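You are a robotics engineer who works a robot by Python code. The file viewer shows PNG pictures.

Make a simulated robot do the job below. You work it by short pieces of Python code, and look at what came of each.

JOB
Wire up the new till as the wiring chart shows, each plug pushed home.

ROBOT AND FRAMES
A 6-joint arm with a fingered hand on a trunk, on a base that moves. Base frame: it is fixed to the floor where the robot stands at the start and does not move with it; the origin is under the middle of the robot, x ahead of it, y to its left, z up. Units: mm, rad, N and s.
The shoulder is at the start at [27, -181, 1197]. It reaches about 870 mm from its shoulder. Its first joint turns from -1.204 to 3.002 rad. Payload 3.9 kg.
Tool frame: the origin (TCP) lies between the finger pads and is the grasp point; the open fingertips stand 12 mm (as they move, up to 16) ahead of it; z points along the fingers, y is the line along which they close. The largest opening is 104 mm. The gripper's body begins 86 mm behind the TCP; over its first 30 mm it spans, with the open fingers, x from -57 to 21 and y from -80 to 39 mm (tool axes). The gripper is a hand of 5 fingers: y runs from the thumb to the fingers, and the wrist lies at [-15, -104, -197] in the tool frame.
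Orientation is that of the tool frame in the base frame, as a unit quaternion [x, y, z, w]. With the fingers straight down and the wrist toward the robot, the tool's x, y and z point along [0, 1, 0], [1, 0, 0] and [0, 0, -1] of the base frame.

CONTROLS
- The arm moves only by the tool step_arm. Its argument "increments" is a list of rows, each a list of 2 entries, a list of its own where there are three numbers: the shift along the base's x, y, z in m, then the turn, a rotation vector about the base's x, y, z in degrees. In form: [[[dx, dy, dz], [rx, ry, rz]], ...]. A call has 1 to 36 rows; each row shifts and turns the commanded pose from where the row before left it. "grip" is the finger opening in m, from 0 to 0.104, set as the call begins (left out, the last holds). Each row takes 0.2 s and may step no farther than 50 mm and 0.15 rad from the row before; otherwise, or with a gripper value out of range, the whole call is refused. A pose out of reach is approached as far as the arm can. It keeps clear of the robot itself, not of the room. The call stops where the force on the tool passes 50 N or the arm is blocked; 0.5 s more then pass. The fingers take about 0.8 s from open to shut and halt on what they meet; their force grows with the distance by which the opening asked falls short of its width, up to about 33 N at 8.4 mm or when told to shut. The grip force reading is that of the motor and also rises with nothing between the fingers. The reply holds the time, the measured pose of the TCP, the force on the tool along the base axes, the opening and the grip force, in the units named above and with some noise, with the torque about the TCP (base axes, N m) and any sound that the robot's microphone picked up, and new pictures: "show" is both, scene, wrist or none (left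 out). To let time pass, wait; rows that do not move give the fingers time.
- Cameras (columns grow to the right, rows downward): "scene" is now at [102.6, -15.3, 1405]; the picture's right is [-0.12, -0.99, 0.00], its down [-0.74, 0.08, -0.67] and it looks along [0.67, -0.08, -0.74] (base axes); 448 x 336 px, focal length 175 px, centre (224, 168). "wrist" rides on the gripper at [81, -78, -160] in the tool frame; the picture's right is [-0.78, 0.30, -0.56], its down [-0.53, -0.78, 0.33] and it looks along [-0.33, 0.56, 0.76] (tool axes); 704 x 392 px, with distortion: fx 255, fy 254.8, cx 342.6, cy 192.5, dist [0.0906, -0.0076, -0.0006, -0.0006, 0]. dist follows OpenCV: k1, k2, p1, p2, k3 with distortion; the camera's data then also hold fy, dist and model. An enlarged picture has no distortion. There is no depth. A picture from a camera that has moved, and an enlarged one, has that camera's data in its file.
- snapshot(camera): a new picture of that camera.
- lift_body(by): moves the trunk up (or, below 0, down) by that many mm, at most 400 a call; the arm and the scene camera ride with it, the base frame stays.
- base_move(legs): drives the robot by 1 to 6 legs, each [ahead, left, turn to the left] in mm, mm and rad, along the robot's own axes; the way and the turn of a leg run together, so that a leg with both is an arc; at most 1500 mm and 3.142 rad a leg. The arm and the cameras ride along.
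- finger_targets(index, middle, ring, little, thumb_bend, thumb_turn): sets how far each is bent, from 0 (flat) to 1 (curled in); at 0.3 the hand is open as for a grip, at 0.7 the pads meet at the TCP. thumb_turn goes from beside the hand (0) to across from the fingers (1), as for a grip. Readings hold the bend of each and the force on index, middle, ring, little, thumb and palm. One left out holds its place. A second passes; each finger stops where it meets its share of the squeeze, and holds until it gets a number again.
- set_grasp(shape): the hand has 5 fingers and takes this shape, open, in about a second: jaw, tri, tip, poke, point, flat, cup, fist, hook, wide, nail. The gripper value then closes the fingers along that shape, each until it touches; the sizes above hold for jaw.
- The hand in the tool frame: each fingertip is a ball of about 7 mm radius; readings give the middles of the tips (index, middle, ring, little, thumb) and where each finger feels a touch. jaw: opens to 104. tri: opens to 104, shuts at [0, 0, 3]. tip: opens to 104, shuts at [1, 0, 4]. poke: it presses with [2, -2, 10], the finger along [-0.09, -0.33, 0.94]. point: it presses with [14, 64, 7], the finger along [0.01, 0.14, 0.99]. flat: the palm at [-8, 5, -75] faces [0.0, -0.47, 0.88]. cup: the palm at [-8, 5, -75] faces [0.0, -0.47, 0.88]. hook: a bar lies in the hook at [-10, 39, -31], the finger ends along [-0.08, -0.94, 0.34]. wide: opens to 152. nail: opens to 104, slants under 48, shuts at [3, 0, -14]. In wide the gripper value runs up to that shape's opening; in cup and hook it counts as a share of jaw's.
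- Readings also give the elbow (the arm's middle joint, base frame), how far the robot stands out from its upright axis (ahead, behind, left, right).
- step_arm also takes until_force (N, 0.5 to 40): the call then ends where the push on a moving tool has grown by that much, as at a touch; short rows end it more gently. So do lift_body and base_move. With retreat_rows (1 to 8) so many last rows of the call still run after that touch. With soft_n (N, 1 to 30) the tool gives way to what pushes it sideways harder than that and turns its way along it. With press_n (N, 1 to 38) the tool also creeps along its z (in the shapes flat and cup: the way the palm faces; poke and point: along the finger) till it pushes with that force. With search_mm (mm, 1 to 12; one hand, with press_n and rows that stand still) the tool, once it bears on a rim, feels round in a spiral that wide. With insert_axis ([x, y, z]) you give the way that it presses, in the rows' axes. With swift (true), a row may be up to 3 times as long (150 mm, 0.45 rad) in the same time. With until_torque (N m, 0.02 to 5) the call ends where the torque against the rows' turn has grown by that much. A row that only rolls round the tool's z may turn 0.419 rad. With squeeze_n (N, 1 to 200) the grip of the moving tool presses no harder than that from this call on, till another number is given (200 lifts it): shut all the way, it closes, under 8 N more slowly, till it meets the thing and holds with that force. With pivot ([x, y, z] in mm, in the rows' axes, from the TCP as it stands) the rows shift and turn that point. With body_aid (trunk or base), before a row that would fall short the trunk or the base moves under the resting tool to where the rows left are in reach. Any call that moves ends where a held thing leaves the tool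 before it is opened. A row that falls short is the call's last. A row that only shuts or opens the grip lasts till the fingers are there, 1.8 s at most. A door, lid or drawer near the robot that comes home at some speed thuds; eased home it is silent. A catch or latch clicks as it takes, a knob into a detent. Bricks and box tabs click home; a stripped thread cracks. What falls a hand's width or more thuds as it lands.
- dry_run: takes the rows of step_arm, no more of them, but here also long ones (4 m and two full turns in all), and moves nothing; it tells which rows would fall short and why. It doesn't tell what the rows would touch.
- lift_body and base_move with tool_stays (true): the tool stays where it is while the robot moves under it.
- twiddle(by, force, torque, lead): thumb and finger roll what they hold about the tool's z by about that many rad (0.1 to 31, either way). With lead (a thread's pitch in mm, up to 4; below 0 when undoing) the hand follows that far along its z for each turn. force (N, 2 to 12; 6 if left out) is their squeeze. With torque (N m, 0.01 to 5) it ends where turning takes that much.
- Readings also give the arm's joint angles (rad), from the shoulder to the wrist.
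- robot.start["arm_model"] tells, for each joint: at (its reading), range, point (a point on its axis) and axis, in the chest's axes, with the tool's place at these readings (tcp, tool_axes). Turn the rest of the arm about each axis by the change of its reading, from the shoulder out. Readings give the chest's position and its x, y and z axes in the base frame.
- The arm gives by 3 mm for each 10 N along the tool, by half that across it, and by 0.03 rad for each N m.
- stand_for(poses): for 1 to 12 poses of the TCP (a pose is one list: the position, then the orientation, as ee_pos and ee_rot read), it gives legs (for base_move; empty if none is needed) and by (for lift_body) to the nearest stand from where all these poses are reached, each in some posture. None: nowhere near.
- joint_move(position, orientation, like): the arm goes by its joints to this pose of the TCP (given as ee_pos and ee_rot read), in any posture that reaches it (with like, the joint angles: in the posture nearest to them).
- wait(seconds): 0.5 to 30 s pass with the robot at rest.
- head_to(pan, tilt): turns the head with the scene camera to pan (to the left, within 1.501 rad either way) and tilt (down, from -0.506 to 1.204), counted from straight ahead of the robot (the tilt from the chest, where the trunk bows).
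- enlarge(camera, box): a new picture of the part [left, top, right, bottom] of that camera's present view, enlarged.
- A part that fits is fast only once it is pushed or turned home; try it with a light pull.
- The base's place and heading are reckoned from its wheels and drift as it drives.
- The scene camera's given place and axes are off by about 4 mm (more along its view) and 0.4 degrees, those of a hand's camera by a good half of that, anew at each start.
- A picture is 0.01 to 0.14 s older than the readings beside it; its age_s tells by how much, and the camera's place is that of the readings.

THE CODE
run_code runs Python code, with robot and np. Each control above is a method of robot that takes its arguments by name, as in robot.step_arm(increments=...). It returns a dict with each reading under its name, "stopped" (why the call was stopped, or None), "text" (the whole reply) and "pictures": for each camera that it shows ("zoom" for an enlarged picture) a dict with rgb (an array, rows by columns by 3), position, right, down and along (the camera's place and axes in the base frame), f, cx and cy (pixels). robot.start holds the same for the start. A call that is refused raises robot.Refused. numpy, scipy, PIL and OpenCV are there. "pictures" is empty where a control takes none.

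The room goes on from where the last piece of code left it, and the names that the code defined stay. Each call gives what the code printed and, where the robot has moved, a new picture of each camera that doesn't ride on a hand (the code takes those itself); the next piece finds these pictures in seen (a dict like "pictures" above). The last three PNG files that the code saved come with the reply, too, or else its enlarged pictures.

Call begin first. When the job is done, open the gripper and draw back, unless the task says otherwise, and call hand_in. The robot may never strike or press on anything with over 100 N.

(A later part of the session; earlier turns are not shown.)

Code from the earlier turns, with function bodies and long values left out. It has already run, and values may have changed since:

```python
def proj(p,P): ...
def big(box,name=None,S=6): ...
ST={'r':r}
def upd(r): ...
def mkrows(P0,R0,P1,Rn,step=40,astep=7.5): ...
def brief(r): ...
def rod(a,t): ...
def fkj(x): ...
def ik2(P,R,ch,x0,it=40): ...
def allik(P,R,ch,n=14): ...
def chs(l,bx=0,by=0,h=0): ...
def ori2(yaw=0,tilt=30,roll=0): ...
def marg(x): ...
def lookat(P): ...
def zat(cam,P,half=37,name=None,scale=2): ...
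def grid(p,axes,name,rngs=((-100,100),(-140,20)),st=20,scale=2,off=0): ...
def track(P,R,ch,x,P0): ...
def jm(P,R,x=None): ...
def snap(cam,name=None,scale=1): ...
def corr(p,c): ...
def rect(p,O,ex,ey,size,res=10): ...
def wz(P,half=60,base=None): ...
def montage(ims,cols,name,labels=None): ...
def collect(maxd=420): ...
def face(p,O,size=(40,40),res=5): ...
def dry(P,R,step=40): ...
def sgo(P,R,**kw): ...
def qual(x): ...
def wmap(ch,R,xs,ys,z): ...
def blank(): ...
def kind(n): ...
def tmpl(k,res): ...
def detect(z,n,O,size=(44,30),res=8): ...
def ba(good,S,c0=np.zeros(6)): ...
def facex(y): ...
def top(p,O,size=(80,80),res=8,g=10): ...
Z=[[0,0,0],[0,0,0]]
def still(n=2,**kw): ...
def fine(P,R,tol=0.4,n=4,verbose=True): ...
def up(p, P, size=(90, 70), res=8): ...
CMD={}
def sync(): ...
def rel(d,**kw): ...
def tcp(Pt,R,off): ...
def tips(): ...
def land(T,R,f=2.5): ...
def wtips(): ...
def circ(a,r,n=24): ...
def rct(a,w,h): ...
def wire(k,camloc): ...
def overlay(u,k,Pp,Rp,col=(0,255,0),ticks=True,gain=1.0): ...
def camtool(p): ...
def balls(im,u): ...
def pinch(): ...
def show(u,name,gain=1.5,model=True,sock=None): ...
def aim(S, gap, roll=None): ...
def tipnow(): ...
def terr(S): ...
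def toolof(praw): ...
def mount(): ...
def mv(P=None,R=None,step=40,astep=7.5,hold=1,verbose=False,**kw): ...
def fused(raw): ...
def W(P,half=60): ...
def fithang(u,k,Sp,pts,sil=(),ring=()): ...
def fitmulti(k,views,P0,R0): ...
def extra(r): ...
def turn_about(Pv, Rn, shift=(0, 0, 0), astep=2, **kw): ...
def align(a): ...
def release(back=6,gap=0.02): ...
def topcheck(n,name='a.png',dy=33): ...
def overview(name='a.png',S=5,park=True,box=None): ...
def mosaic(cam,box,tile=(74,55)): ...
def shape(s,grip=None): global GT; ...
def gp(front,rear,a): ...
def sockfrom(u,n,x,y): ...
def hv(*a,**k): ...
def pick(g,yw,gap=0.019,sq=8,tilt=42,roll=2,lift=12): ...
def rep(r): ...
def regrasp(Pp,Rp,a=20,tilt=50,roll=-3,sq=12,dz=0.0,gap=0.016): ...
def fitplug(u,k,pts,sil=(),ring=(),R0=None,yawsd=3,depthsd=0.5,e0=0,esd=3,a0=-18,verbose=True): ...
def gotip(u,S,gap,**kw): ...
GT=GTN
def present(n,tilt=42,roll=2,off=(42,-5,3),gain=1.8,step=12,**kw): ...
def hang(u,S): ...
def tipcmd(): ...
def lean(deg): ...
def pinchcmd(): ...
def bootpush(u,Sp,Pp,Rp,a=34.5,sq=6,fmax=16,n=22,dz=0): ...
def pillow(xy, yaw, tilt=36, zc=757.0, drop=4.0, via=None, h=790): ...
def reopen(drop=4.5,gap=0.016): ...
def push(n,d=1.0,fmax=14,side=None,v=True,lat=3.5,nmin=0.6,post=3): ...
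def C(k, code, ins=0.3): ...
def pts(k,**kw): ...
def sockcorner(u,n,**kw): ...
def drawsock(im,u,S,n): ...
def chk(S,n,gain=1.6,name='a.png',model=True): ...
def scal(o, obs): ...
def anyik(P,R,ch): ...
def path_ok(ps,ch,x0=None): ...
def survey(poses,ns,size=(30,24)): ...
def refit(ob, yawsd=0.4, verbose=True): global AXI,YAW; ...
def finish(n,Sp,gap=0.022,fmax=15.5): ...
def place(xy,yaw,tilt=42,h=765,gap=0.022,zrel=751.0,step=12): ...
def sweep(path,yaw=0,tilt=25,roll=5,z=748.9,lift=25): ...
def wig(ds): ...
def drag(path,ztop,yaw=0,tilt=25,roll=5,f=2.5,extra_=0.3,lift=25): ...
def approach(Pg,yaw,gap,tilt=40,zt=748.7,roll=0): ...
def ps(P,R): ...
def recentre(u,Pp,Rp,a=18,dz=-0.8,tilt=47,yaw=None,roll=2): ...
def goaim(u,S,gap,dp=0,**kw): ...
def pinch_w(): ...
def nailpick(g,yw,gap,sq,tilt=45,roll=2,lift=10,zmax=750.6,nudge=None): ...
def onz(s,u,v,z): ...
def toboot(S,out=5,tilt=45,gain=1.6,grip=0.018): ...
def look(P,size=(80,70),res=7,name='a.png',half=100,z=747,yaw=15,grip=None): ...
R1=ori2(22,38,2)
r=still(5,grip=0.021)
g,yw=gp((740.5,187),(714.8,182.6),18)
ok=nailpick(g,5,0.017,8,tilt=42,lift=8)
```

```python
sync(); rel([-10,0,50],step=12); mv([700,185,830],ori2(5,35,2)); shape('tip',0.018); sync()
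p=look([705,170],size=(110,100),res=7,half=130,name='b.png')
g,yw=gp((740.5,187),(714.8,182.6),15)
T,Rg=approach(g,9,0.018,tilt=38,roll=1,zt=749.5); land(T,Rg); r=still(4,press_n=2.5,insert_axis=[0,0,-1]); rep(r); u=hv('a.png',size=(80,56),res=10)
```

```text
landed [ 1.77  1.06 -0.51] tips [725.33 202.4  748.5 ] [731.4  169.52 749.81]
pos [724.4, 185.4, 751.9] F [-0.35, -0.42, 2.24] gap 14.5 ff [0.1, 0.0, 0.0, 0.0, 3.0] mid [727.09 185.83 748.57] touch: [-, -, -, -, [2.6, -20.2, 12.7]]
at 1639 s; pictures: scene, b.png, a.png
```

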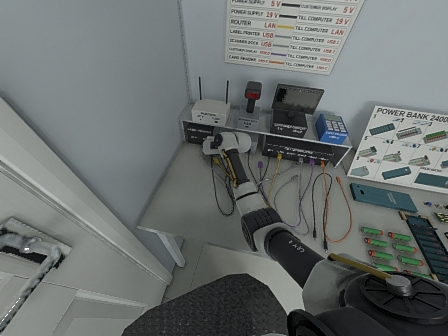

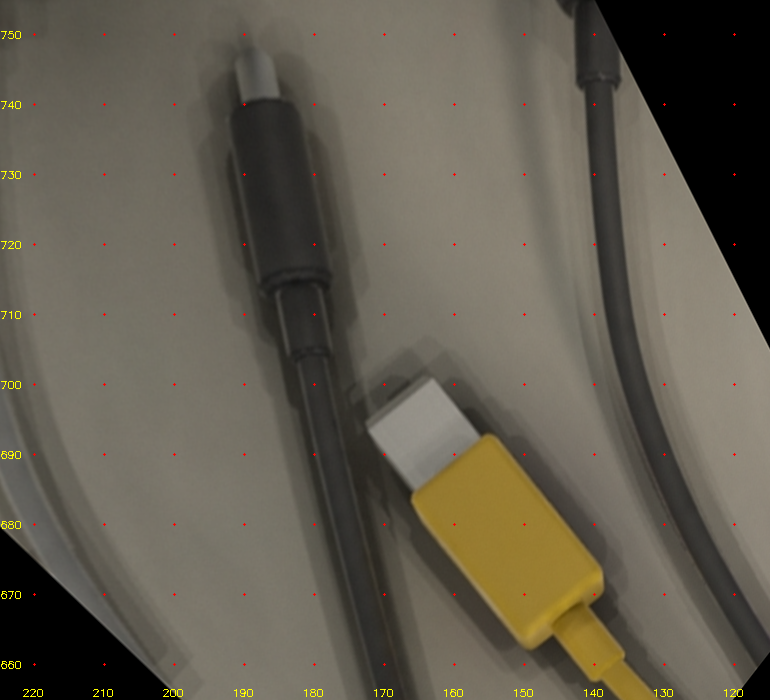

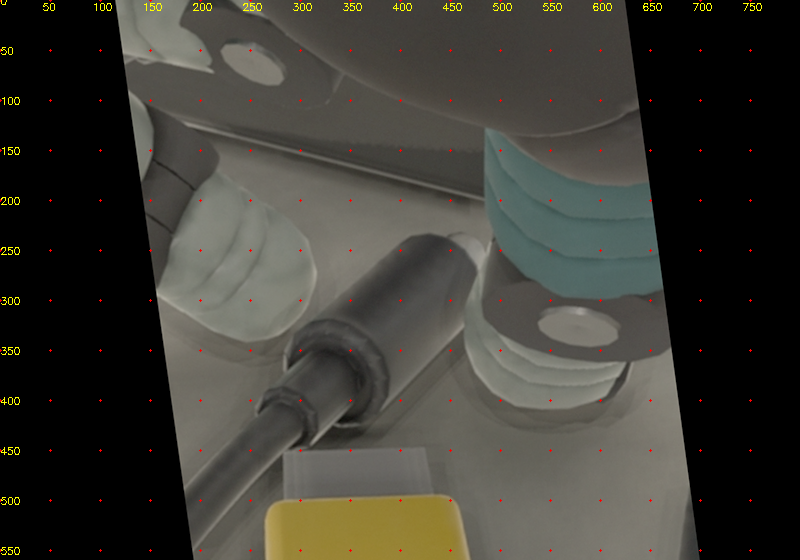

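```python
r=still(8,grip=0.0,squeeze_n=6,press_n=2,insert_axis=[0,0,-1]); rep(r); sync()
G=pinchcmd(); Ra=ori2(11,27,1); Rb=ori2(18,25,1)
Ta=tcp([G[0]-1,G[1],G[2]+9],Ra,GT); Tb=tcp([714.4,170.5,G[2]+9],Rb,GT); Tc=tcp([714.4,170.5,G[2]+4],Rb,GT)
rows=mkrows(CMD['P'],CMD['R'],Ta,Ra,4,4)+mkrows(Ta,Ra,Tb,Rb,6,4)+mkrows(Tb,Rb,Tc,Rb,3,4)+[Z]
print(len(rows),robot.dry_run(increments=rows)['text'][:80])
r=upd(robot.step_arm(increments=rows)); rep(r); sync(); u0=hv(size=(80,56),res=10,wait=0)
r=still(5,grip=0.017); u=hv(size=(80,56),res=10)
montage([show(x,None,model=False,gain=1.8) for x in (u0,u)],2,'a.png')
```

```text
pos [723.2, 184.5, 751.6] F [-0.05, 0.22, 2.27] gap 1.7 ff [3.9, 0.0, 0.0, 0.0, 4.6] mid [725.68 183.44 747.84] touch: [[1.4, 4.1, 5.8], -, -, -, [0.9, -6.1, 4.3]] 
9 every row is in reach
fingertips at the last pose, as now bent (base frame): [[7
pos [720.0, 182.7, 760.4] F [0.8, 0.1, -0.2] gap 1.0 ff [0.0, 0.0, 0.1, 0.1, 0.1] mid [720.31 181.71 757.18]  ['stopped in row 6: the held thing left the tool; the commanded pose is now the measured one']
at 1646 s; pictures: scene, a.png
```

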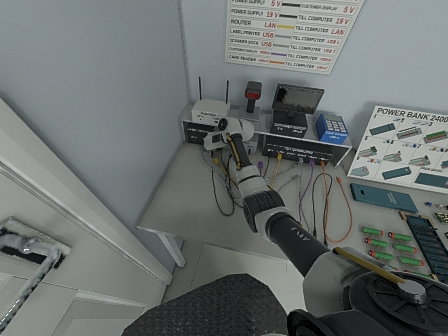

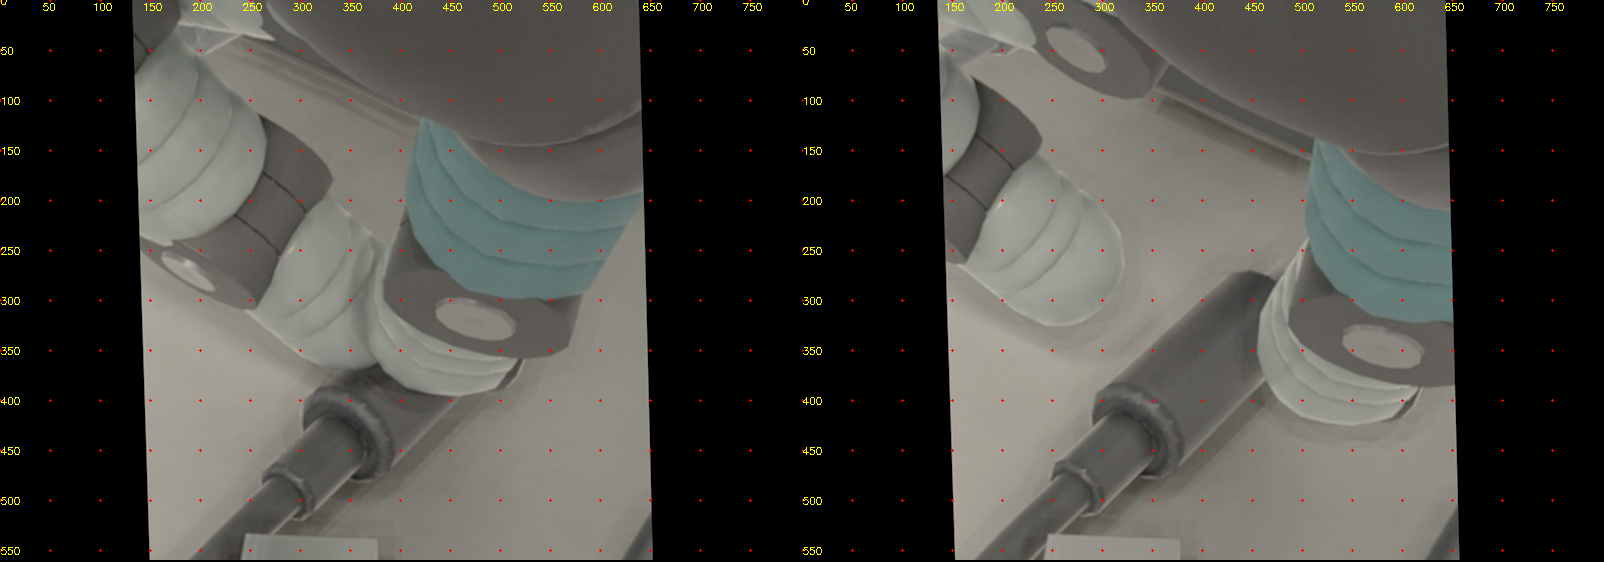

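```python
sync(); rel([-5,0,30],step=10)
p=look([700,170],size=(110,110),res=7,half=130)
```

```text
at 1650 s; pictures: scene, a.png
```

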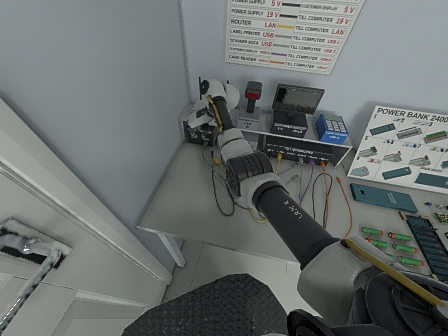

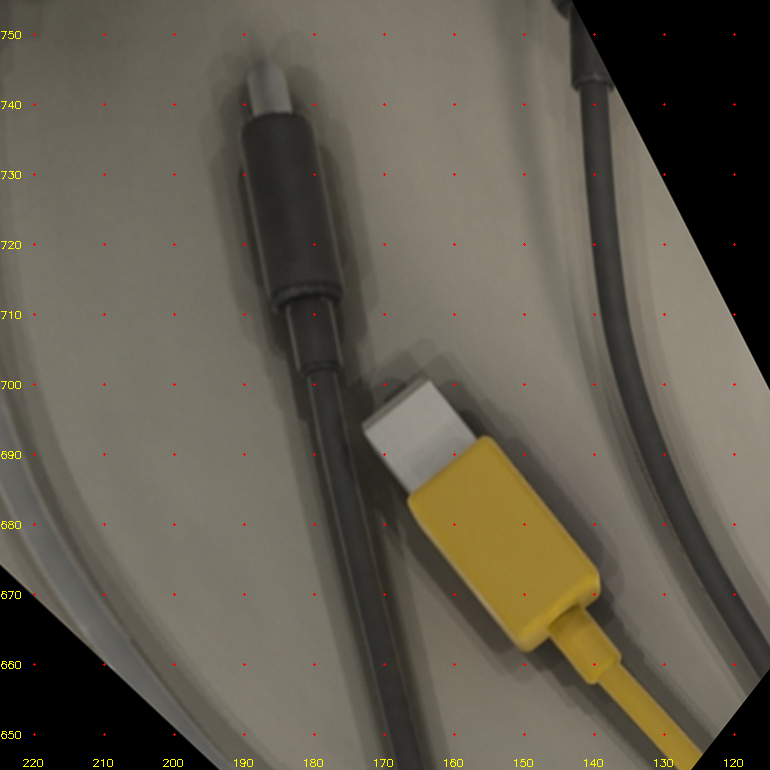

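```python
def tippick(g,yw,gap,sq=14,tilt=40,roll=2,lift=10,zmax=751.2):
    T,Rg=approach(g,yw,gap,tilt=tilt,roll=roll,zt=749.5); land(T,Rg)
    r=still(4,press_n=2.5,insert_axis=[0,0,-1]); rep(r); u0=hv(size=(80,50),res=10)
    if pinch_w()[2]>zmax:
        print('too high'); show(u0,'a.png',gain=1.5,model=False); return False
    r=still(7,grip=0.0,squeeze_n=sq,press_n=2,insert_axis=[0,0,-1]); rep(r)
    sync(); r=rel([0,0,lift],step=4); rep(r); u1=hv(size=(80,50),res=10)
    montage([show(x,None,model=False,gain=1.5) for x in (u0,u1)],2,'a.png')
    return min(ST['r']['finger forces'][0],ST['r']['finger forces'][4])>1
def setdown(xy,yaw,tilt=38,h=800,gap=0.021,zlow=746):
    R1=ori2(yaw,tilt,2); G=pinchcmd()
    for q in ([xy[0],xy[1],h],[xy[0],xy[1],749]):
        t=dry(tcp(q,R1,GT),R1)
        if 'short' in t: raise RuntimeError(t)
    mv(tcp([G[0],G[1],h],CMD['R'],GT),step=10)
    r=mv(tcp([xy[0],xy[1],h],R1,GT),R1,step=12,astep=4); rep(r)
    if r['stopped']: return False
    r=mv(tcp([xy[0],xy[1],757],R1,GT),R1,step=8); r=mv(tcp([xy[0],xy[1],zlow],R1,GT),R1,step=2,until_force=2.5); rep(r)
    r=still(5,grip=gap); rel([0,0,25],step=8); return True
g,yw=gp((687,160),(666.5,144.3),14); print(g,yw)
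ok=tippick(g+[0.5,-0.8],yw,0.021,tilt=36)
if ok:
    setdown([672,262],35,tilt=36)
    p=look([690,225],size=(170,130),res=5,half=170,name='b.png')
```

```text
[675.89 151.49] 37.44683022497074
landed [ 1.06 -0.51  0.42] tips [666.95 165.69 749.98] [688.47 135.16 750.26]
pos [675.8, 149.3, 752.9] F [0.59, 0.8, 2.56] gap 20.4 ff [0.1, 0.1, 0.0, 0.1, 0.8] mid [677.36 150.56 750.09] touch: [-, -, -, -, [2.7, -21.8, 11.8]] 
pos [674.7, 148.7, 752.7] F [-0.04, 0.16, 2.43] gap 5.2 ff [18.8, 0.1, 0.0, 0.0, 15.4] mid [677.74 148.63 749.72] touch: [[1.9, 6.6, 6.5], -, -, -, [-1.2, -8.1, 3.4]] 
pos [674.6, 149.4, 761.2] F [0.7, -0.4, -0.2] gap 6.0 ff [7.9, 0.0, 0.0, 0.0, 7.9] mid [678.28 149.1  757.6 ] touch: [[-0.3, 5.6, 4.8], -, -, -, [0.3, -8.8, 2.9]] 
pos [669.2, 262.4, 801.7] F [0.0, -0.2, 0.5] gap 6.0 ff [7.6, 0.0, 0.0, 0.0, 7.6] mid [672.88 261.94 798.12] touch: [[1.8, 6.2, 5.4], -, -, -, [0.2, -9.5, 3.8]] 
pos [670.7, 261.3, 752.4] F [-0.8, 0.4, 0.6] gap 4.3 ff [9.7, 0.0, 0.0, 0.0, 9.4] mid [674.25 261.26 748.92] touch: [[-0.1, 5.4, 5.1], -, -, -, [-0.5, -9.8, 4.0]] ["stopped in row 6: the force on the tool changed by as much as was asked; the commanded pose now lies on the row's line, as far along as the tool got"]
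at 1675 s; pictures: scene, a.png, b.png
```

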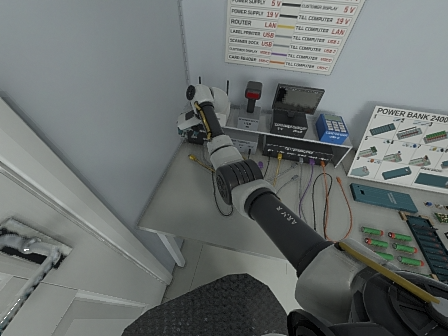

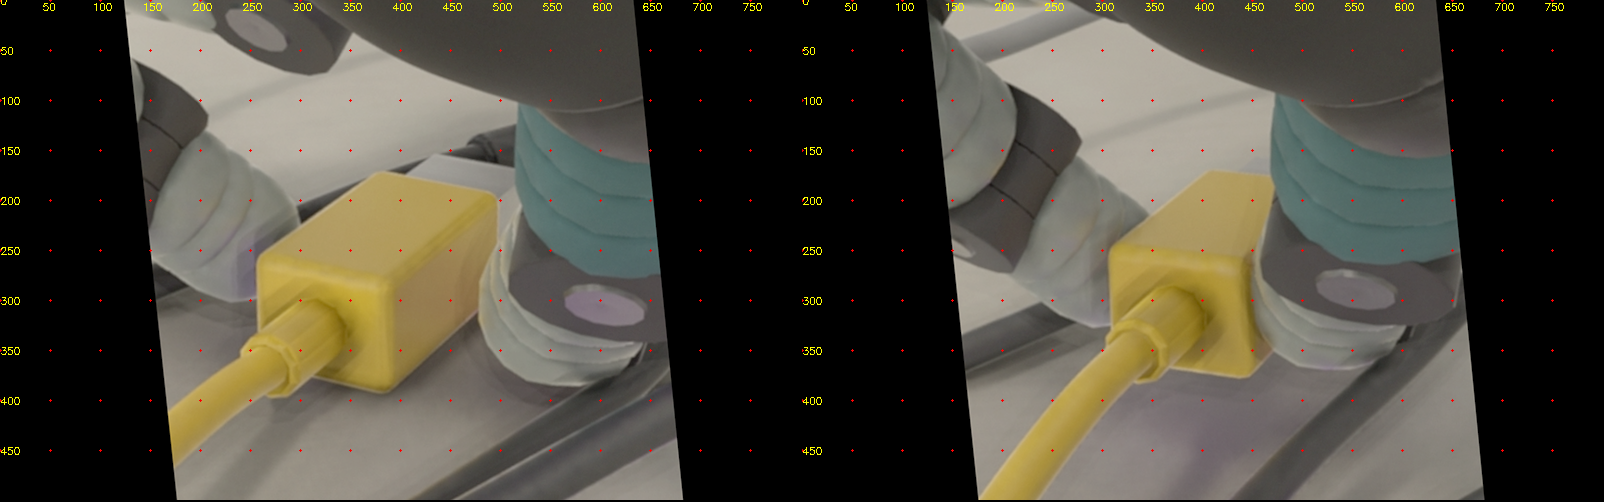

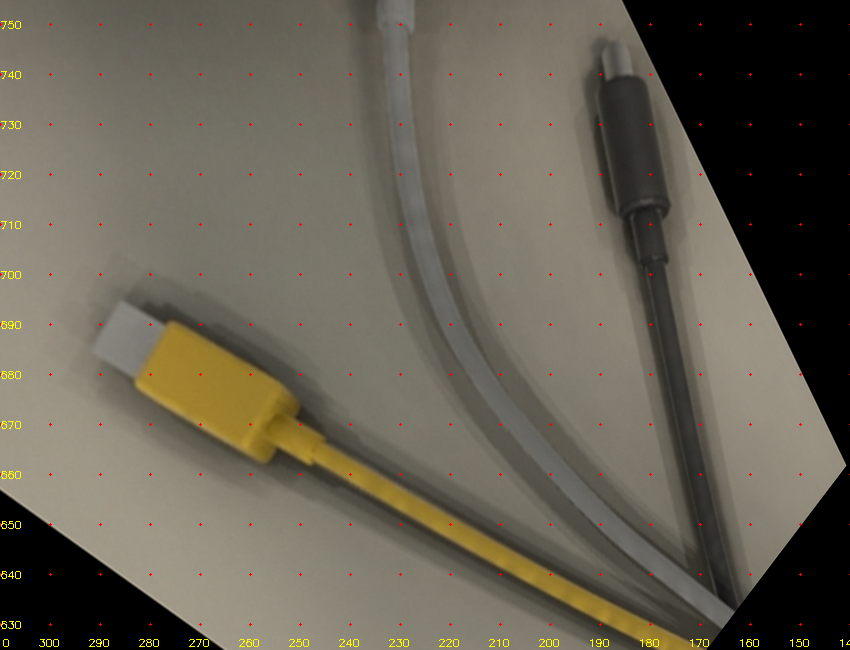

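```python
g,yw=gp((738.5,185.5),(713,180.8),15)
T,Rg=approach(g,9,0.018,tilt=38,roll=1,zt=749.5); land(T,Rg); r=still(4,press_n=2,insert_axis=[0,0,-1])
r=still(8,grip=0.0,squeeze_n=6,press_n=1.5,insert_axis=[0,0,-1]); rep(r); sync()
R1=ori2(3,38,1); G=pinchcmd(); r=mv(tcp([G[0]-30,G[1]-8,G[2]+0.3],R1,GT),R1,step=5); rep(r)
r=still(5,grip=0.018); rel([0,0,25],step=8)
p=look([690,185],size=(130,130),res=6,half=150)
```

```text
landed [-1.17 -0.46 -0.01] tips [720.83 198.58 748.16] [724.55 166.43 749.89]
pos [721.3, 183.1, 752.5] F [-0.24, 0.26, 1.58] gap 0.8 ff [4.2, 0.0, 0.0, 0.0, 3.8] mid [723.91 181.72 748.85] touch: [[2.4, 4.1, 7.6], -, -, -, [0.7, -6.6, 4.7]] 
pos [692.3, 175.1, 751.9] F [0.1, 0.5, 2.8] gap 1.9 ff [6.5, 0.1, 0.0, 0.0, 5.7] mid [694.85 172.85 748.77] touch: [[2.2, 2.6, 5.8], -, -, -, [0.4, -7.1, 4.2]]
at 1692 s; pictures: scene, a.png
```

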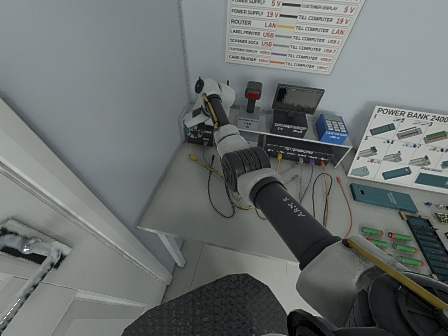

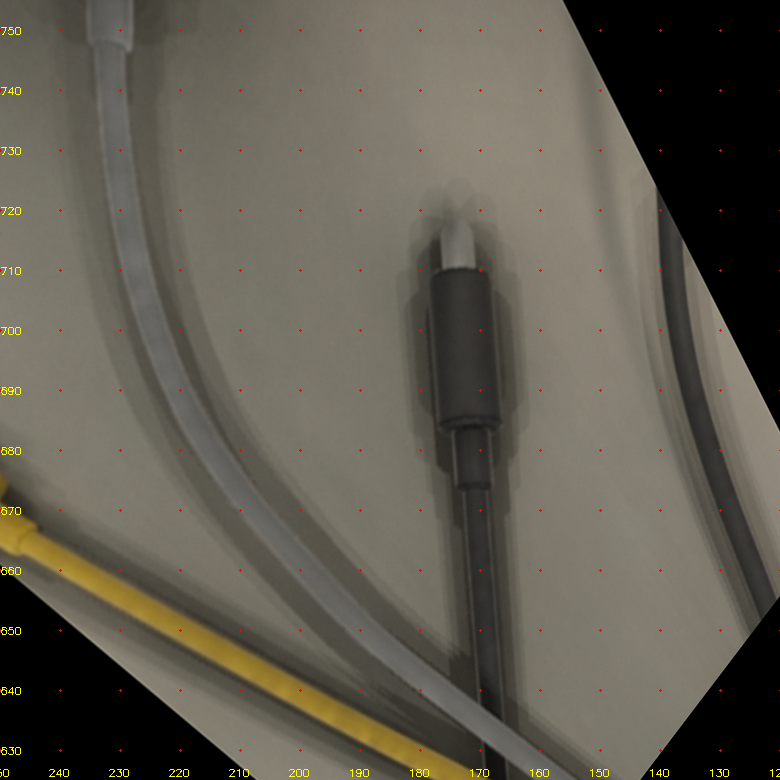

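```python
mv([700,185,830],ori2(5,35,2)); shape('nail',0.017); sync()
g,yw=gp((709.8,173.4),(684,171.7),16.5); print(g,yw)
ok=nailpick(g,4,0.017,8,tilt=40,lift=10); print(ok)
```

```text
[693.34 172.32] 3.76985376292192
landed [ 0.27 -0.54 -0.56] tips [693.32 188.91 748.47] [694.5  156.87 749.2 ]
pos [705.2, 174.4, 739.3] F [0.34, -0.11, 2.07] gap 17.0 ff [0.0, 0.0, 0.1, 0.0, 0.8] mid [694.47 173.51 748.47] touch: [-, -, -, -, [7.3, -11.1, -8.5]] 
pos [704.2, 175.3, 738.8] F [-0.34, 0.49, 3.28] gap 6.0 ff [8.9, 0.1, 0.0, 0.0, 6.8] mid [693.28 172.37 747.48] touch: [[1.9, 3.5, -9.1], -, -, -, [0.2, -6.9, -10.4]] 
pos [706.1, 174.0, 747.9] F [0.3, 0.3, -0.3] gap 5.0 ff [3.4, 0.0, 0.0, 0.1, 3.4] mid [694.52 170.55 756.  ] touch: [[2.6, 2.4, -11.1], -, -, -, [2.8, -6.9, -11.4]] 
True
at 1708 s; pictures: scene, a.png
```

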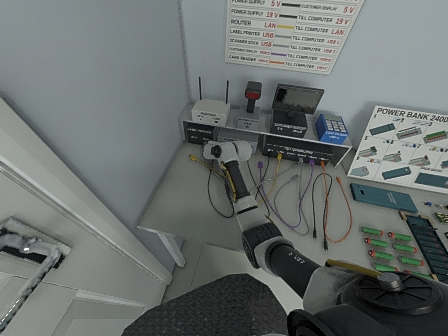

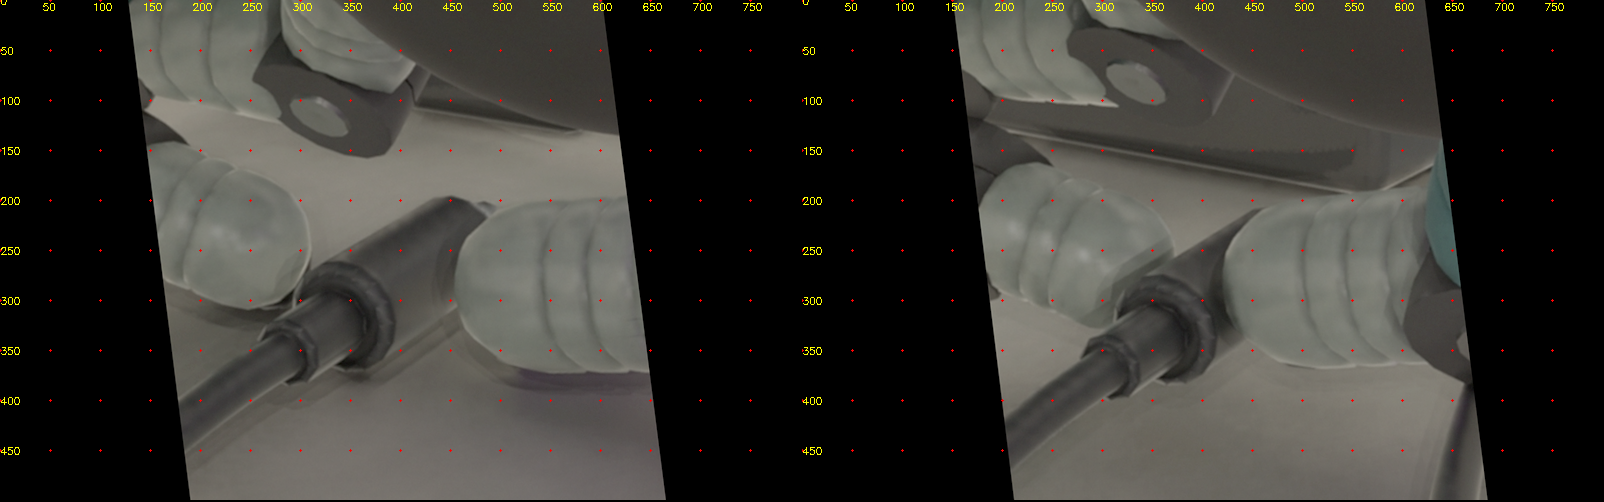

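```python
def elbow(T,R):
    ch=(np.array(ST['r']['chest position']),np.array(ST['r']['chest axes']).T); x0=np.delete(np.array(ST['r']['joint angles']),2)
    x,e,_=ik2(np.array(T,float),R,ch,x0,80); return round(float(x[2]),2) if e<1 else -1
def gop(q,R,step=12,astep=4,**kw):
    T=tcp(q,R,GT); t=dry(T,R)
    if 'short' in t or elbow(T,R)<0.5: raise RuntimeError(t+str(elbow(T,R)))
    return mv(T,R,step=step,astep=astep,**kw)
for yw_ in (20,30,40,50):
    R=ori2(yw_,30,2); print(yw_,elbow(tcp([720,295,780],R,GT),R),elbow(tcp([700,285,752],R,GT),R))
r=gop([700,175,788],ori2(8,38,2),step=8); 
r=gop([718,292,785],ori2(28,34,2)); rep(r)
r=gop([703,282,772],ori2(32,30,2),step=6); rep(r)
u=hv('b.png',size=(100,70),res=8,half=80)
x=big([150,130,260,230],'a.png',6)
```

```text
20 0.38 0.69
30 -1 -1
40 -1 -1
50 -1 -1
Traceback (most recent call last):
  File "code246", line 11, in <module>
    r=gop([718,292,785],ori2(28,34,2)); rep(r)
  File "code246", line 6, in gop
    if 'short' in t or elbow(T,R)<0.5: raise RuntimeError(t+str(elbow(T,R)))
                                       ^^^^^^^^^^^^^^^^^^^^^^^^^^^^^^^^^^^^^
RuntimeError: every row is in reach0.4
at 1709 s; pictures: scene
```

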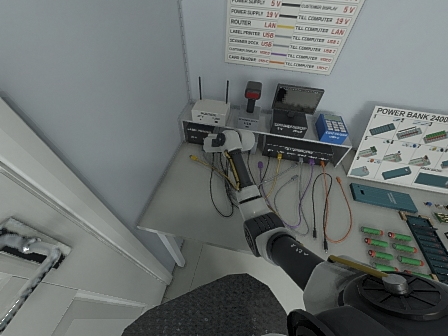

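```python
bx,by,h=ST['r']['robot x, y, heading']; x0=np.delete(np.array(ST['r']['joint angles']),2); print(ST['r']['chest position'],chs(-52,bx,by,np.degrees(h))[0])
for l in (-52,-90,-130):
    ch=chs(l,bx,by,np.degrees(h)); out=[]
    for q,yw_,tl in (([718,292,785],28,34),([700,285,752],30,28),([700,290,752],45,28),([695,293,752],55,28),([752,284,770],-1.5,42)):
        R=ori2(yw_,tl,2); x,e,el=ik2(tcp(q,R,GT),R,ch,x0,80); out.append((round(float(x[2]),2) if e<1 else -1, round(float(x[1]),2)))
    print(l,out)
```

```text
[15.0, 14.6, 1142.1] [  14.68   14.7  1141.78]
-52 [(0.38, 0.01), (-1, 0.0), (-1, 0.02), (-1, 0.02), (0.72, -0.1)]
-90 [(0.87, 0.0), (0.77, 0.01), (-1, 0.02), (-1, 0.02), (0.99, -0.11)]
-130 [(1.09, 0.0), (1.04, 0.01), (0.67, 0.03), (-1, 0.03), (1.18, -0.12)]
at 1709 s; pictures: none, as the robot has not moved
```

```python
r=upd(robot.lift_body(by=-75,tool_stays=True)); print(brief(r),r['chest position'],r['elbow']); sync()
r=gop([718,292,785],ori2(26,34,2)); rep(r)
r=gop([703,282,772],ori2(32,30,2),step=6); rep(r); print(r['elbow'],r['joint angles'])
u=hv('b.png',size=(100,70),res=8,half=80)
s=snap('scene'); c=proj(s,[[760,340,742],[760,100,742],[500,340,742],[500,100,742]]); print(c)
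x=big([int(c[:,0].min()),int(c[:,1].min())-10,int(c[:,0].max()),int(c[:,1].max())],'a.png',6)
```

```text
pos [711.9, 178.2, 780.1] F [0.0, -0.7, 0.7] T [0.01, -0.02, 0.02] gap 4.5 ff [2.7, 0.0, 0.0, 0.0, 2.7, 0.0] | touch: [[0.2, 2.2, -7.8], -, -, -, [-1.0, -8.1, -6.7]] [36.4, 27.1, 1063.9] [353.9, -39.7, 796.5]
pos [711.6, 187.2, 779.1] F [0.0, -0.2, -0.7] T [-0.03, -0.02, 0.0] gap 0.0 ff [0.0, 0.0, 0.0, 0.0, 0.0, 0.0] STOPPED: stopped in row 3: the held thing left the tool; the commanded pose is now the measured one | joints allow a turn about the tool's z of: [1.745, -1.92] ; stopped in row 3: the held thing left the tool; the commanded pose is now the measured one
pos [711.6, 187.2, 779.1] F [0.0, -0.2, -0.7] gap 0.0 ff [0.0, 0.0, 0.0, 0.0, 0.0] mid [700.83 184.09 787.66]  ['stopped in row 3: the held thing left the tool; the commanded pose is now the measured one']
pos [712.3, 290.0, 762.2] F [0.2, 0.4, 0.9] gap 0.0 ff [0.0, 0.0, 0.1, 0.0, 0.0] mid [704.36 282.78 773.69]  
[403.1, 37.6, 886.1] [1.152, 0.009, 0.0, 1.028, 0.693, -1.477, -1.651]
[[179.03 120.32]
 [232.6  129.84]
 [155.12 166.57]
 [221.83 179.26]]
at 1717 s; pictures: scene, b.png, a.png
```

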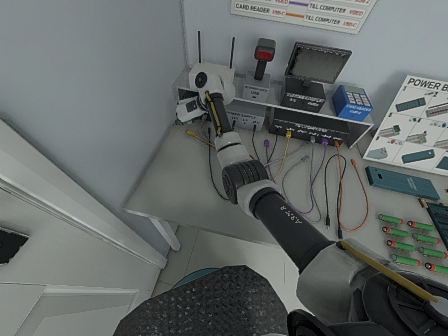

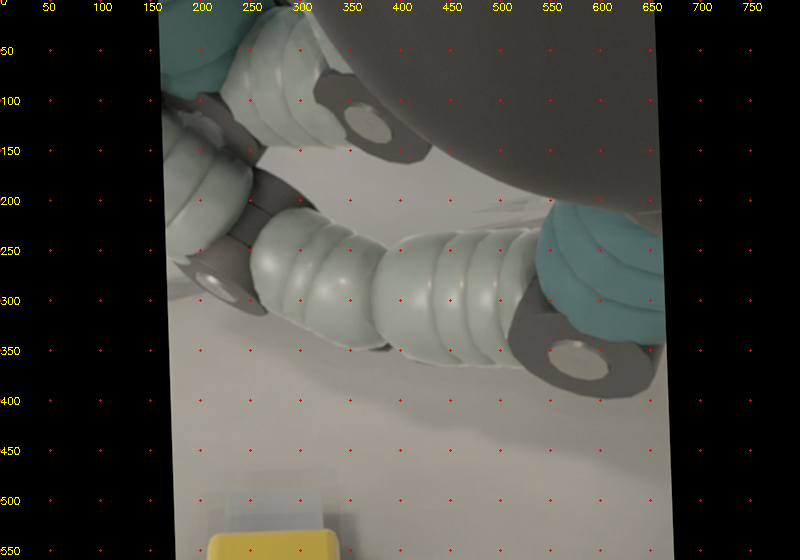

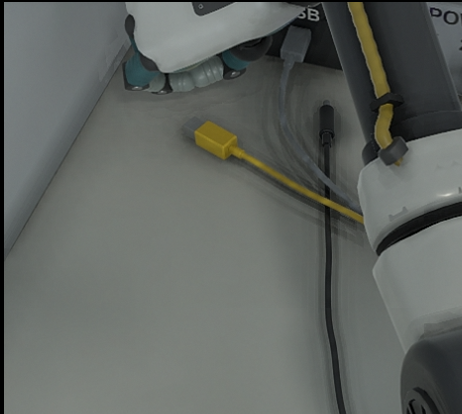

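```python
def elbow(T,R,l=None):
    ch=(np.array(ST['r']['chest position']),np.array(ST['r']['chest axes']).T) if l is None else chs(l,*ST['r']['robot x, y, heading'][:2],np.degrees(ST['r']['robot x, y, heading'][2]))
    x0=np.delete(np.array(ST['r']['joint angles']),2)
    x,e,el=ik2(np.array(T,float),R,ch,x0,80); return (round(float(x[2]),2),round(float(el[2]))) if e<1 else (-1,0)
def gop(q,R,step=12,astep=4,**kw):
    T=tcp(q,R,GT); t=dry(T,R); e=elbow(T,R)
    if 'short' in t or e[0]<0.5 or e[1]<825: raise RuntimeError(t+str(e))
    return mv(T,R,step=step,astep=astep,**kw)
for l in (-52,-90,-130):
    print(l,[elbow(tcp(q,ori2(y_,t_,2),GT),ori2(y_,t_,2),l) for q,y_,t_ in (([676,266,749],55,40),([676,266,749],50,45),([659,147,749],45,38),([695,172,749],4,40),([700,165,752],0,28),([750,284,770],-1.5,42))])
rel([-5,-10,50]); shape('tip',0.022); sync()
p=look([690,215],size=(190,130),res=5,half=170)
```

```text
-52 [(-1, 0), (0.66, 963), (1.22, 894), (1.39, 859), (1.29, 879), (0.74, 948)]
-90 [(0.8, 923), (1.03, 886), (1.42, 845), (1.56, 812), (1.46, 832), (1.0, 887)]
-130 [(1.09, 857), (1.25, 829), (1.58, 801), (1.7, 767), (1.61, 788), (1.19, 835)]
at 1722 s; pictures: scene, a.png
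```

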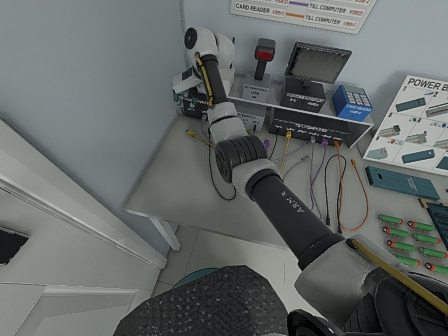

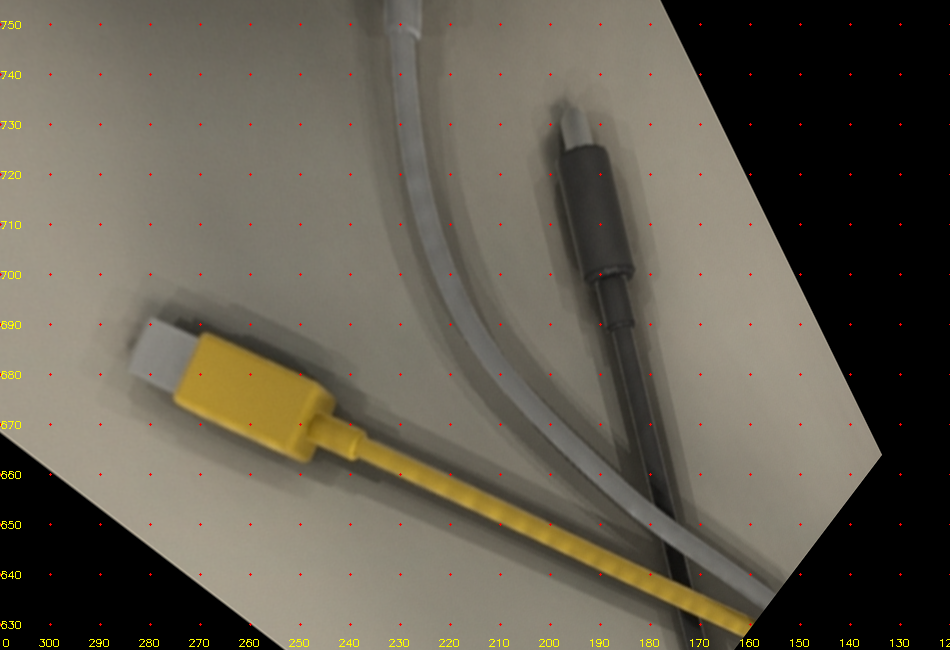

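```python
r=upd(robot.lift_body(by=42,tool_stays=True)); print(r['chest position'],r['elbow']); sync()
g,yw=gp((681,271.5),(669.5,247.5),14); print(g,yw)
R=ori2(57,42,2); print(elbow(tcp([g[0],g[1],749],R,GT),R),elbow(tcp([g[0],g[1],790],R,GT),R),elbow(tcp([659,147,749],ori2(45,38,2),GT),ori2(45,38,2)))
ok=tippick(g,57,0.023,tilt=42)
if ok:
    gop([672,250,795],ori2(50,40,2),step=8)
    r=upd(robot.lift_body(by=35,tool_stays=True)); print(r['chest position'],r['elbow']); sync()
    setdown([657,143],42,tilt=40,h=795)
    p=look([670,175],size=(170,130),res=5,half=170,name='b.png')
```

```text
[23.9, 21.0, 1109.0] [414.6, 51.3, 995.9]
[674.95 258.87] 64.39781244855823
(0.93, 914) (1.05, 916) (1.47, 852)
landed [-0.16 -0.09 -0.59] tips [659.3  269.62 749.67] [691.32 248.43 748.99]
pos [672.9, 256.9, 751.6] F [0.11, -0.01, 2.7] gap 19.7 ff [0.0, 0.0, 0.0, 0.1, 3.1] mid [674.96 258.85 749.41] touch: [-, -, -, -, [3.6, -22.6, 13.1]] 
pos [672.8, 257.0, 750.6] F [-0.13, -0.09, 1.29] gap 9.5 ff [6.7, 0.0, 0.1, 0.0, 7.4] mid [676.31 257.67 747.41] touch: [[0.8, 4.6, 5.3], -, -, -, [-0.2, -10.8, 4.1]] 
pos [672.7, 258.8, 760.8] F [-0.1, -0.3, -0.1] gap 12.0 ff [5.9, 0.0, 0.0, 0.1, 5.9] mid [675.18 259.89 757.86] touch: [[-0.2, 6.3, 3.7], -, -, -, [-0.1, -8.9, 3.0]] 
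[15.0, 15.0, 1143.3] [380.2, -19.5, 935.8]
pos [656.2, 140.1, 796.6] F [0.0, 1.0, 0.7] gap 10.3 ff [5.8, 0.0, 0.1, 0.0, 5.9] mid [659.38 139.71 793.24] touch: [[0.5, 5.2, 4.2], -, -, -, [0.2, -10.3, 3.5]] 
pos [654.9, 142.0, 751.9] F [0.2, -0.5, 1.0] gap 10.3 ff [8.2, 0.0, 0.0, 0.0, 8.2] mid [657.47 142.36 748.76] touch: [[0.8, 6.8, 4.0], -, -, -, [0.3, -8.8, 2.8]] ["stopped in row 6: the force on the tool changed by as much as was asked; the commanded pose now lies on the row's line, as far along as the tool got"]
at 1751 s; pictures: scene, a.png, b.png
```

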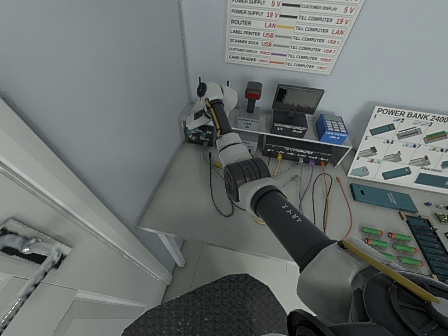

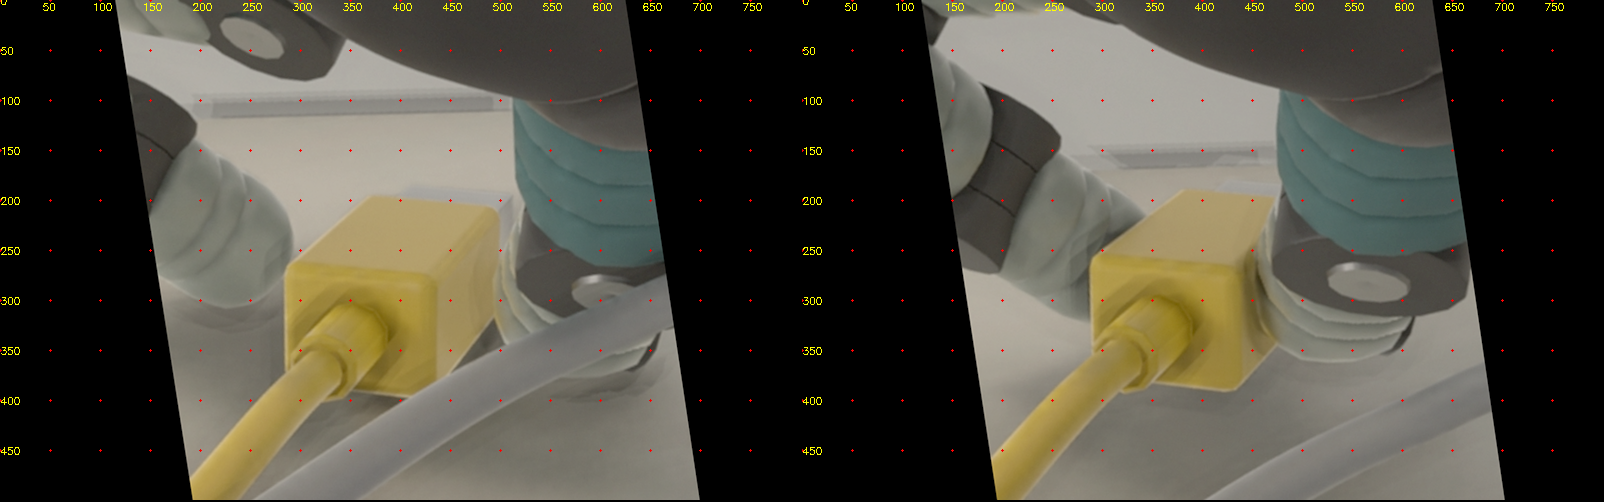

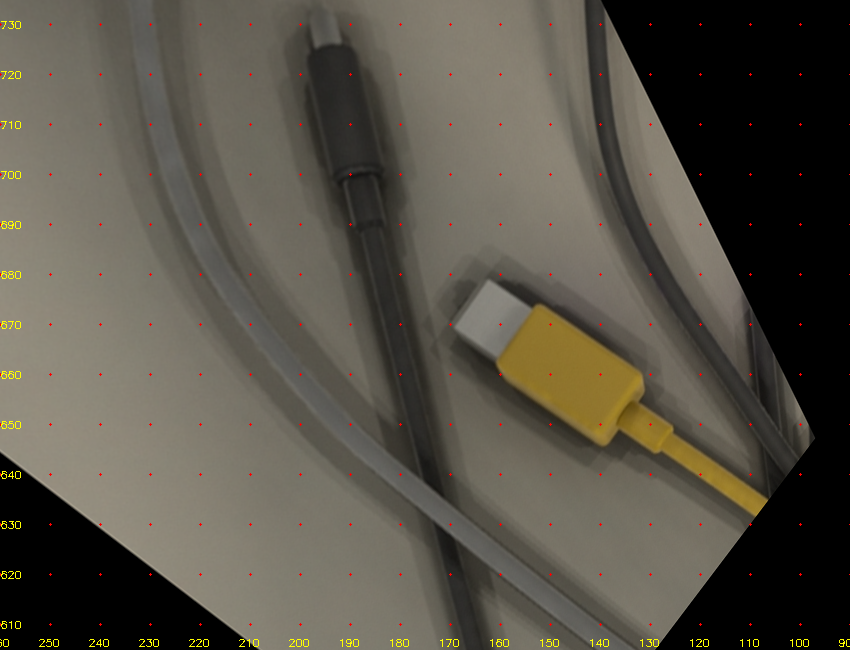

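```python
upd(robot.set_grasp(shape='poke')); sync()
sweep([(668,194),(640,200),(610,200),(585,190)],yaw=12,tilt=22,roll=0)
p=look([650,180],size=(170,170),res=5,half=190)
```

```text
landed [667.85 191.22 748.13] [1.0, -0.1, -0.3]
[639.04 198.64 749.14] [0.9, 0.0, -0.2] None
[607.14 199.04 747.34] [0.5, -0.4, -0.3] None
[586.44 190.14 750.54] [0.5, -0.3, 0.6] None
at 1767 s; pictures: scene, a.png
```

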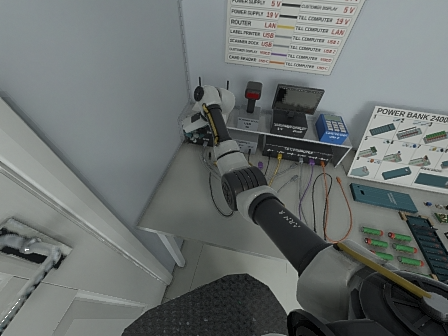

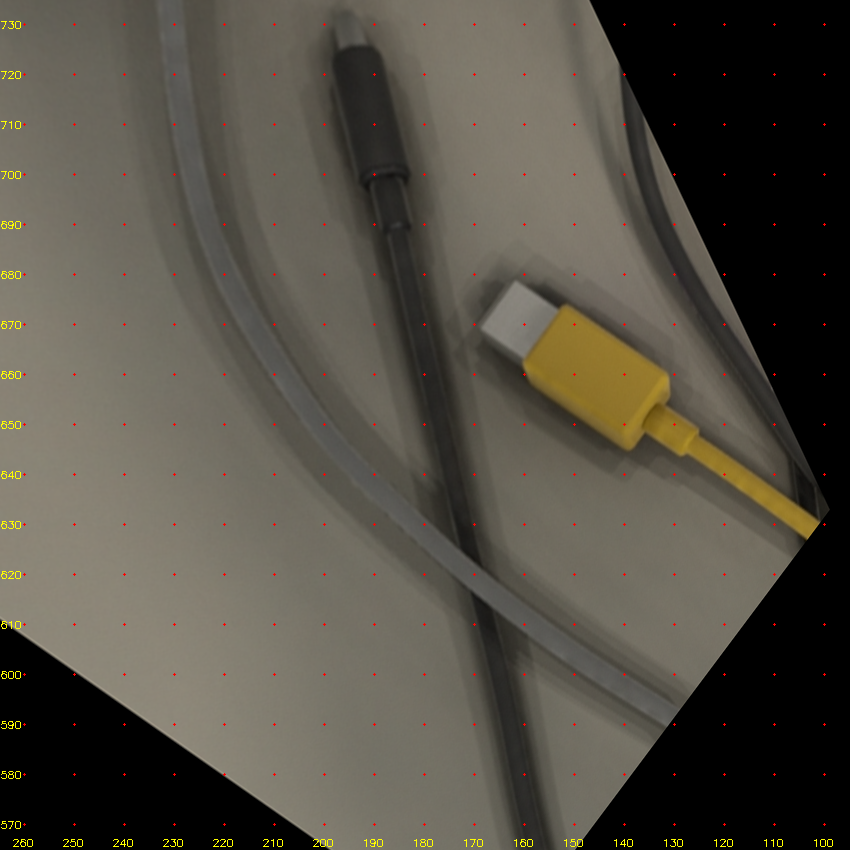

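```python
mv([700,185,830],ori2(8,35,2)); shape('tip',0.018); sync()
g,yw=gp((725,193.3),(699.7,187.8),15)
T,Rg=approach(g,11,0.018,tilt=38,roll=1,zt=749.5); land(T,Rg); r=still(4,press_n=2,insert_axis=[0,0,-1])
r=still(8,grip=0.0,squeeze_n=6,press_n=1.5,insert_axis=[0,0,-1]); rep(r); sync()
R1=ori2(2,38,1); G=pinchcmd(); r=mv(tcp([G[0]-11,G[1]-16,G[2]+0.3],R1,GT),R1,step=4); rep(r)
r=still(5,grip=0.018); rel([0,0,25],step=8)
mv([700,200,835],ori2(12,25,2)); shape('nail',0.017); sync()
p=look([685,170],size=(110,110),res=7,half=140)
```

```text
landed [ 0.95  0.37 -0.51] tips [709.05 206.05 749.15] [713.97 174.22 748.27]
pos [709.2, 190.7, 751.7] F [0.0, 0.59, 1.89] gap 5.5 ff [5.9, 0.0, 0.0, 0.1, 5.1] mid [711.62 190.42 748.48] touch: [[2.1, 4.6, 6.0], -, -, -, [1.2, -5.8, 4.3]] 
pos [699.9, 174.6, 752.7] F [0.2, 1.1, 2.7] gap 3.6 ff [6.4, 0.1, 0.1, 0.1, 5.2] mid [701.49 174.49 749.87] touch: [[3.0, 6.7, 7.6], -, -, -, [1.4, -4.8, 5.5]]
at 1790 s; pictures: scene, a.png
```

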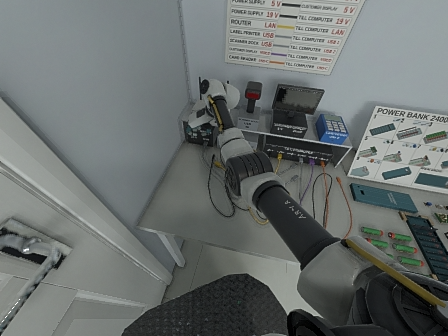

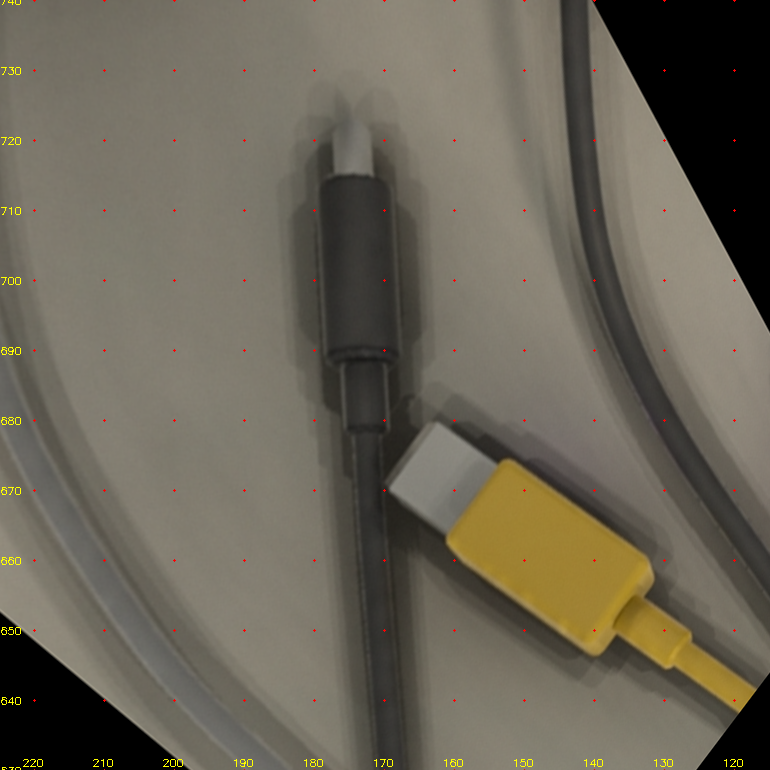

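```python
g,yw=gp((714.5,174.2),(688.7,173),17); print(g,yw)
ok=nailpick(g,3,0.017,8,tilt=42,lift=6); print(ok)
if ok:
    G=pinchcmd(); Ra=ori2(2,31,2); Rb=ori2(-2,30,2)
    r=mv(tcp([G[0],G[1],759],Ra,GT),Ra,step=4,astep=4,hold=0)
    if not r['stopped']: r=mv(tcp([692,158.5,759],Rb,GT),Rb,step=5,hold=0)
    if not r['stopped']: r=mv(tcp([692,158.5,755.5],Rb,GT),Rb,step=2)
    rep(r); u0=hv(size=(80,56),res=10,wait=0)
    r=still(5,grip=0.016); u=hv(size=(80,56),res=10)
    montage([show(x,None,model=False,gain=1.8) for x in (u0,u)],2,'b.png')
```

```text
[697.52 173.41] 2.663000766067123
landed [-0.07 -0.84  0.33] tips [697.61 189.18 749.74] [698.93 157.45 750.81]
pos [709.2, 174.4, 740.6] F [0.72, -0.06, 3.06] gap 17.4 ff [0.0, 0.0, 0.0, 0.0, 1.2] mid [697.94 173.45 749.8 ] touch: [-, -, -, -, [7.6, -11.1, -8.3]] 
pos [708.9, 174.6, 740.7] F [0.33, 0.35, 2.92] gap 6.2 ff [7.7, 0.1, 0.0, 0.1, 6.8] mid [698.02 172.05 749.1 ] touch: [[2.5, 3.4, -10.2], -, -, -, [1.4, -6.7, -9.5]] 
pos [708.4, 174.2, 744.5] F [-0.7, -0.6, 0.5] gap 5.7 ff [3.4, 0.1, 0.1, 0.0, 3.3] mid [696.45 171.72 752.15] touch: [[3.5, 2.8, -11.8], -, -, -, [2.9, -7.1, -11.8]] 
True
pos [703.0, 159.5, 742.6] F [0.5, -0.4, -0.3] gap 4.8 ff [3.3, 0.0, 0.0, 0.0, 3.2] mid [692.73 157.95 752.58] touch: [[2.8, 2.8, -11.8], -, -, -, [3.1, -7.0, -12.0]]
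at 1806 s; pictures: scene, a.png, b.png
```

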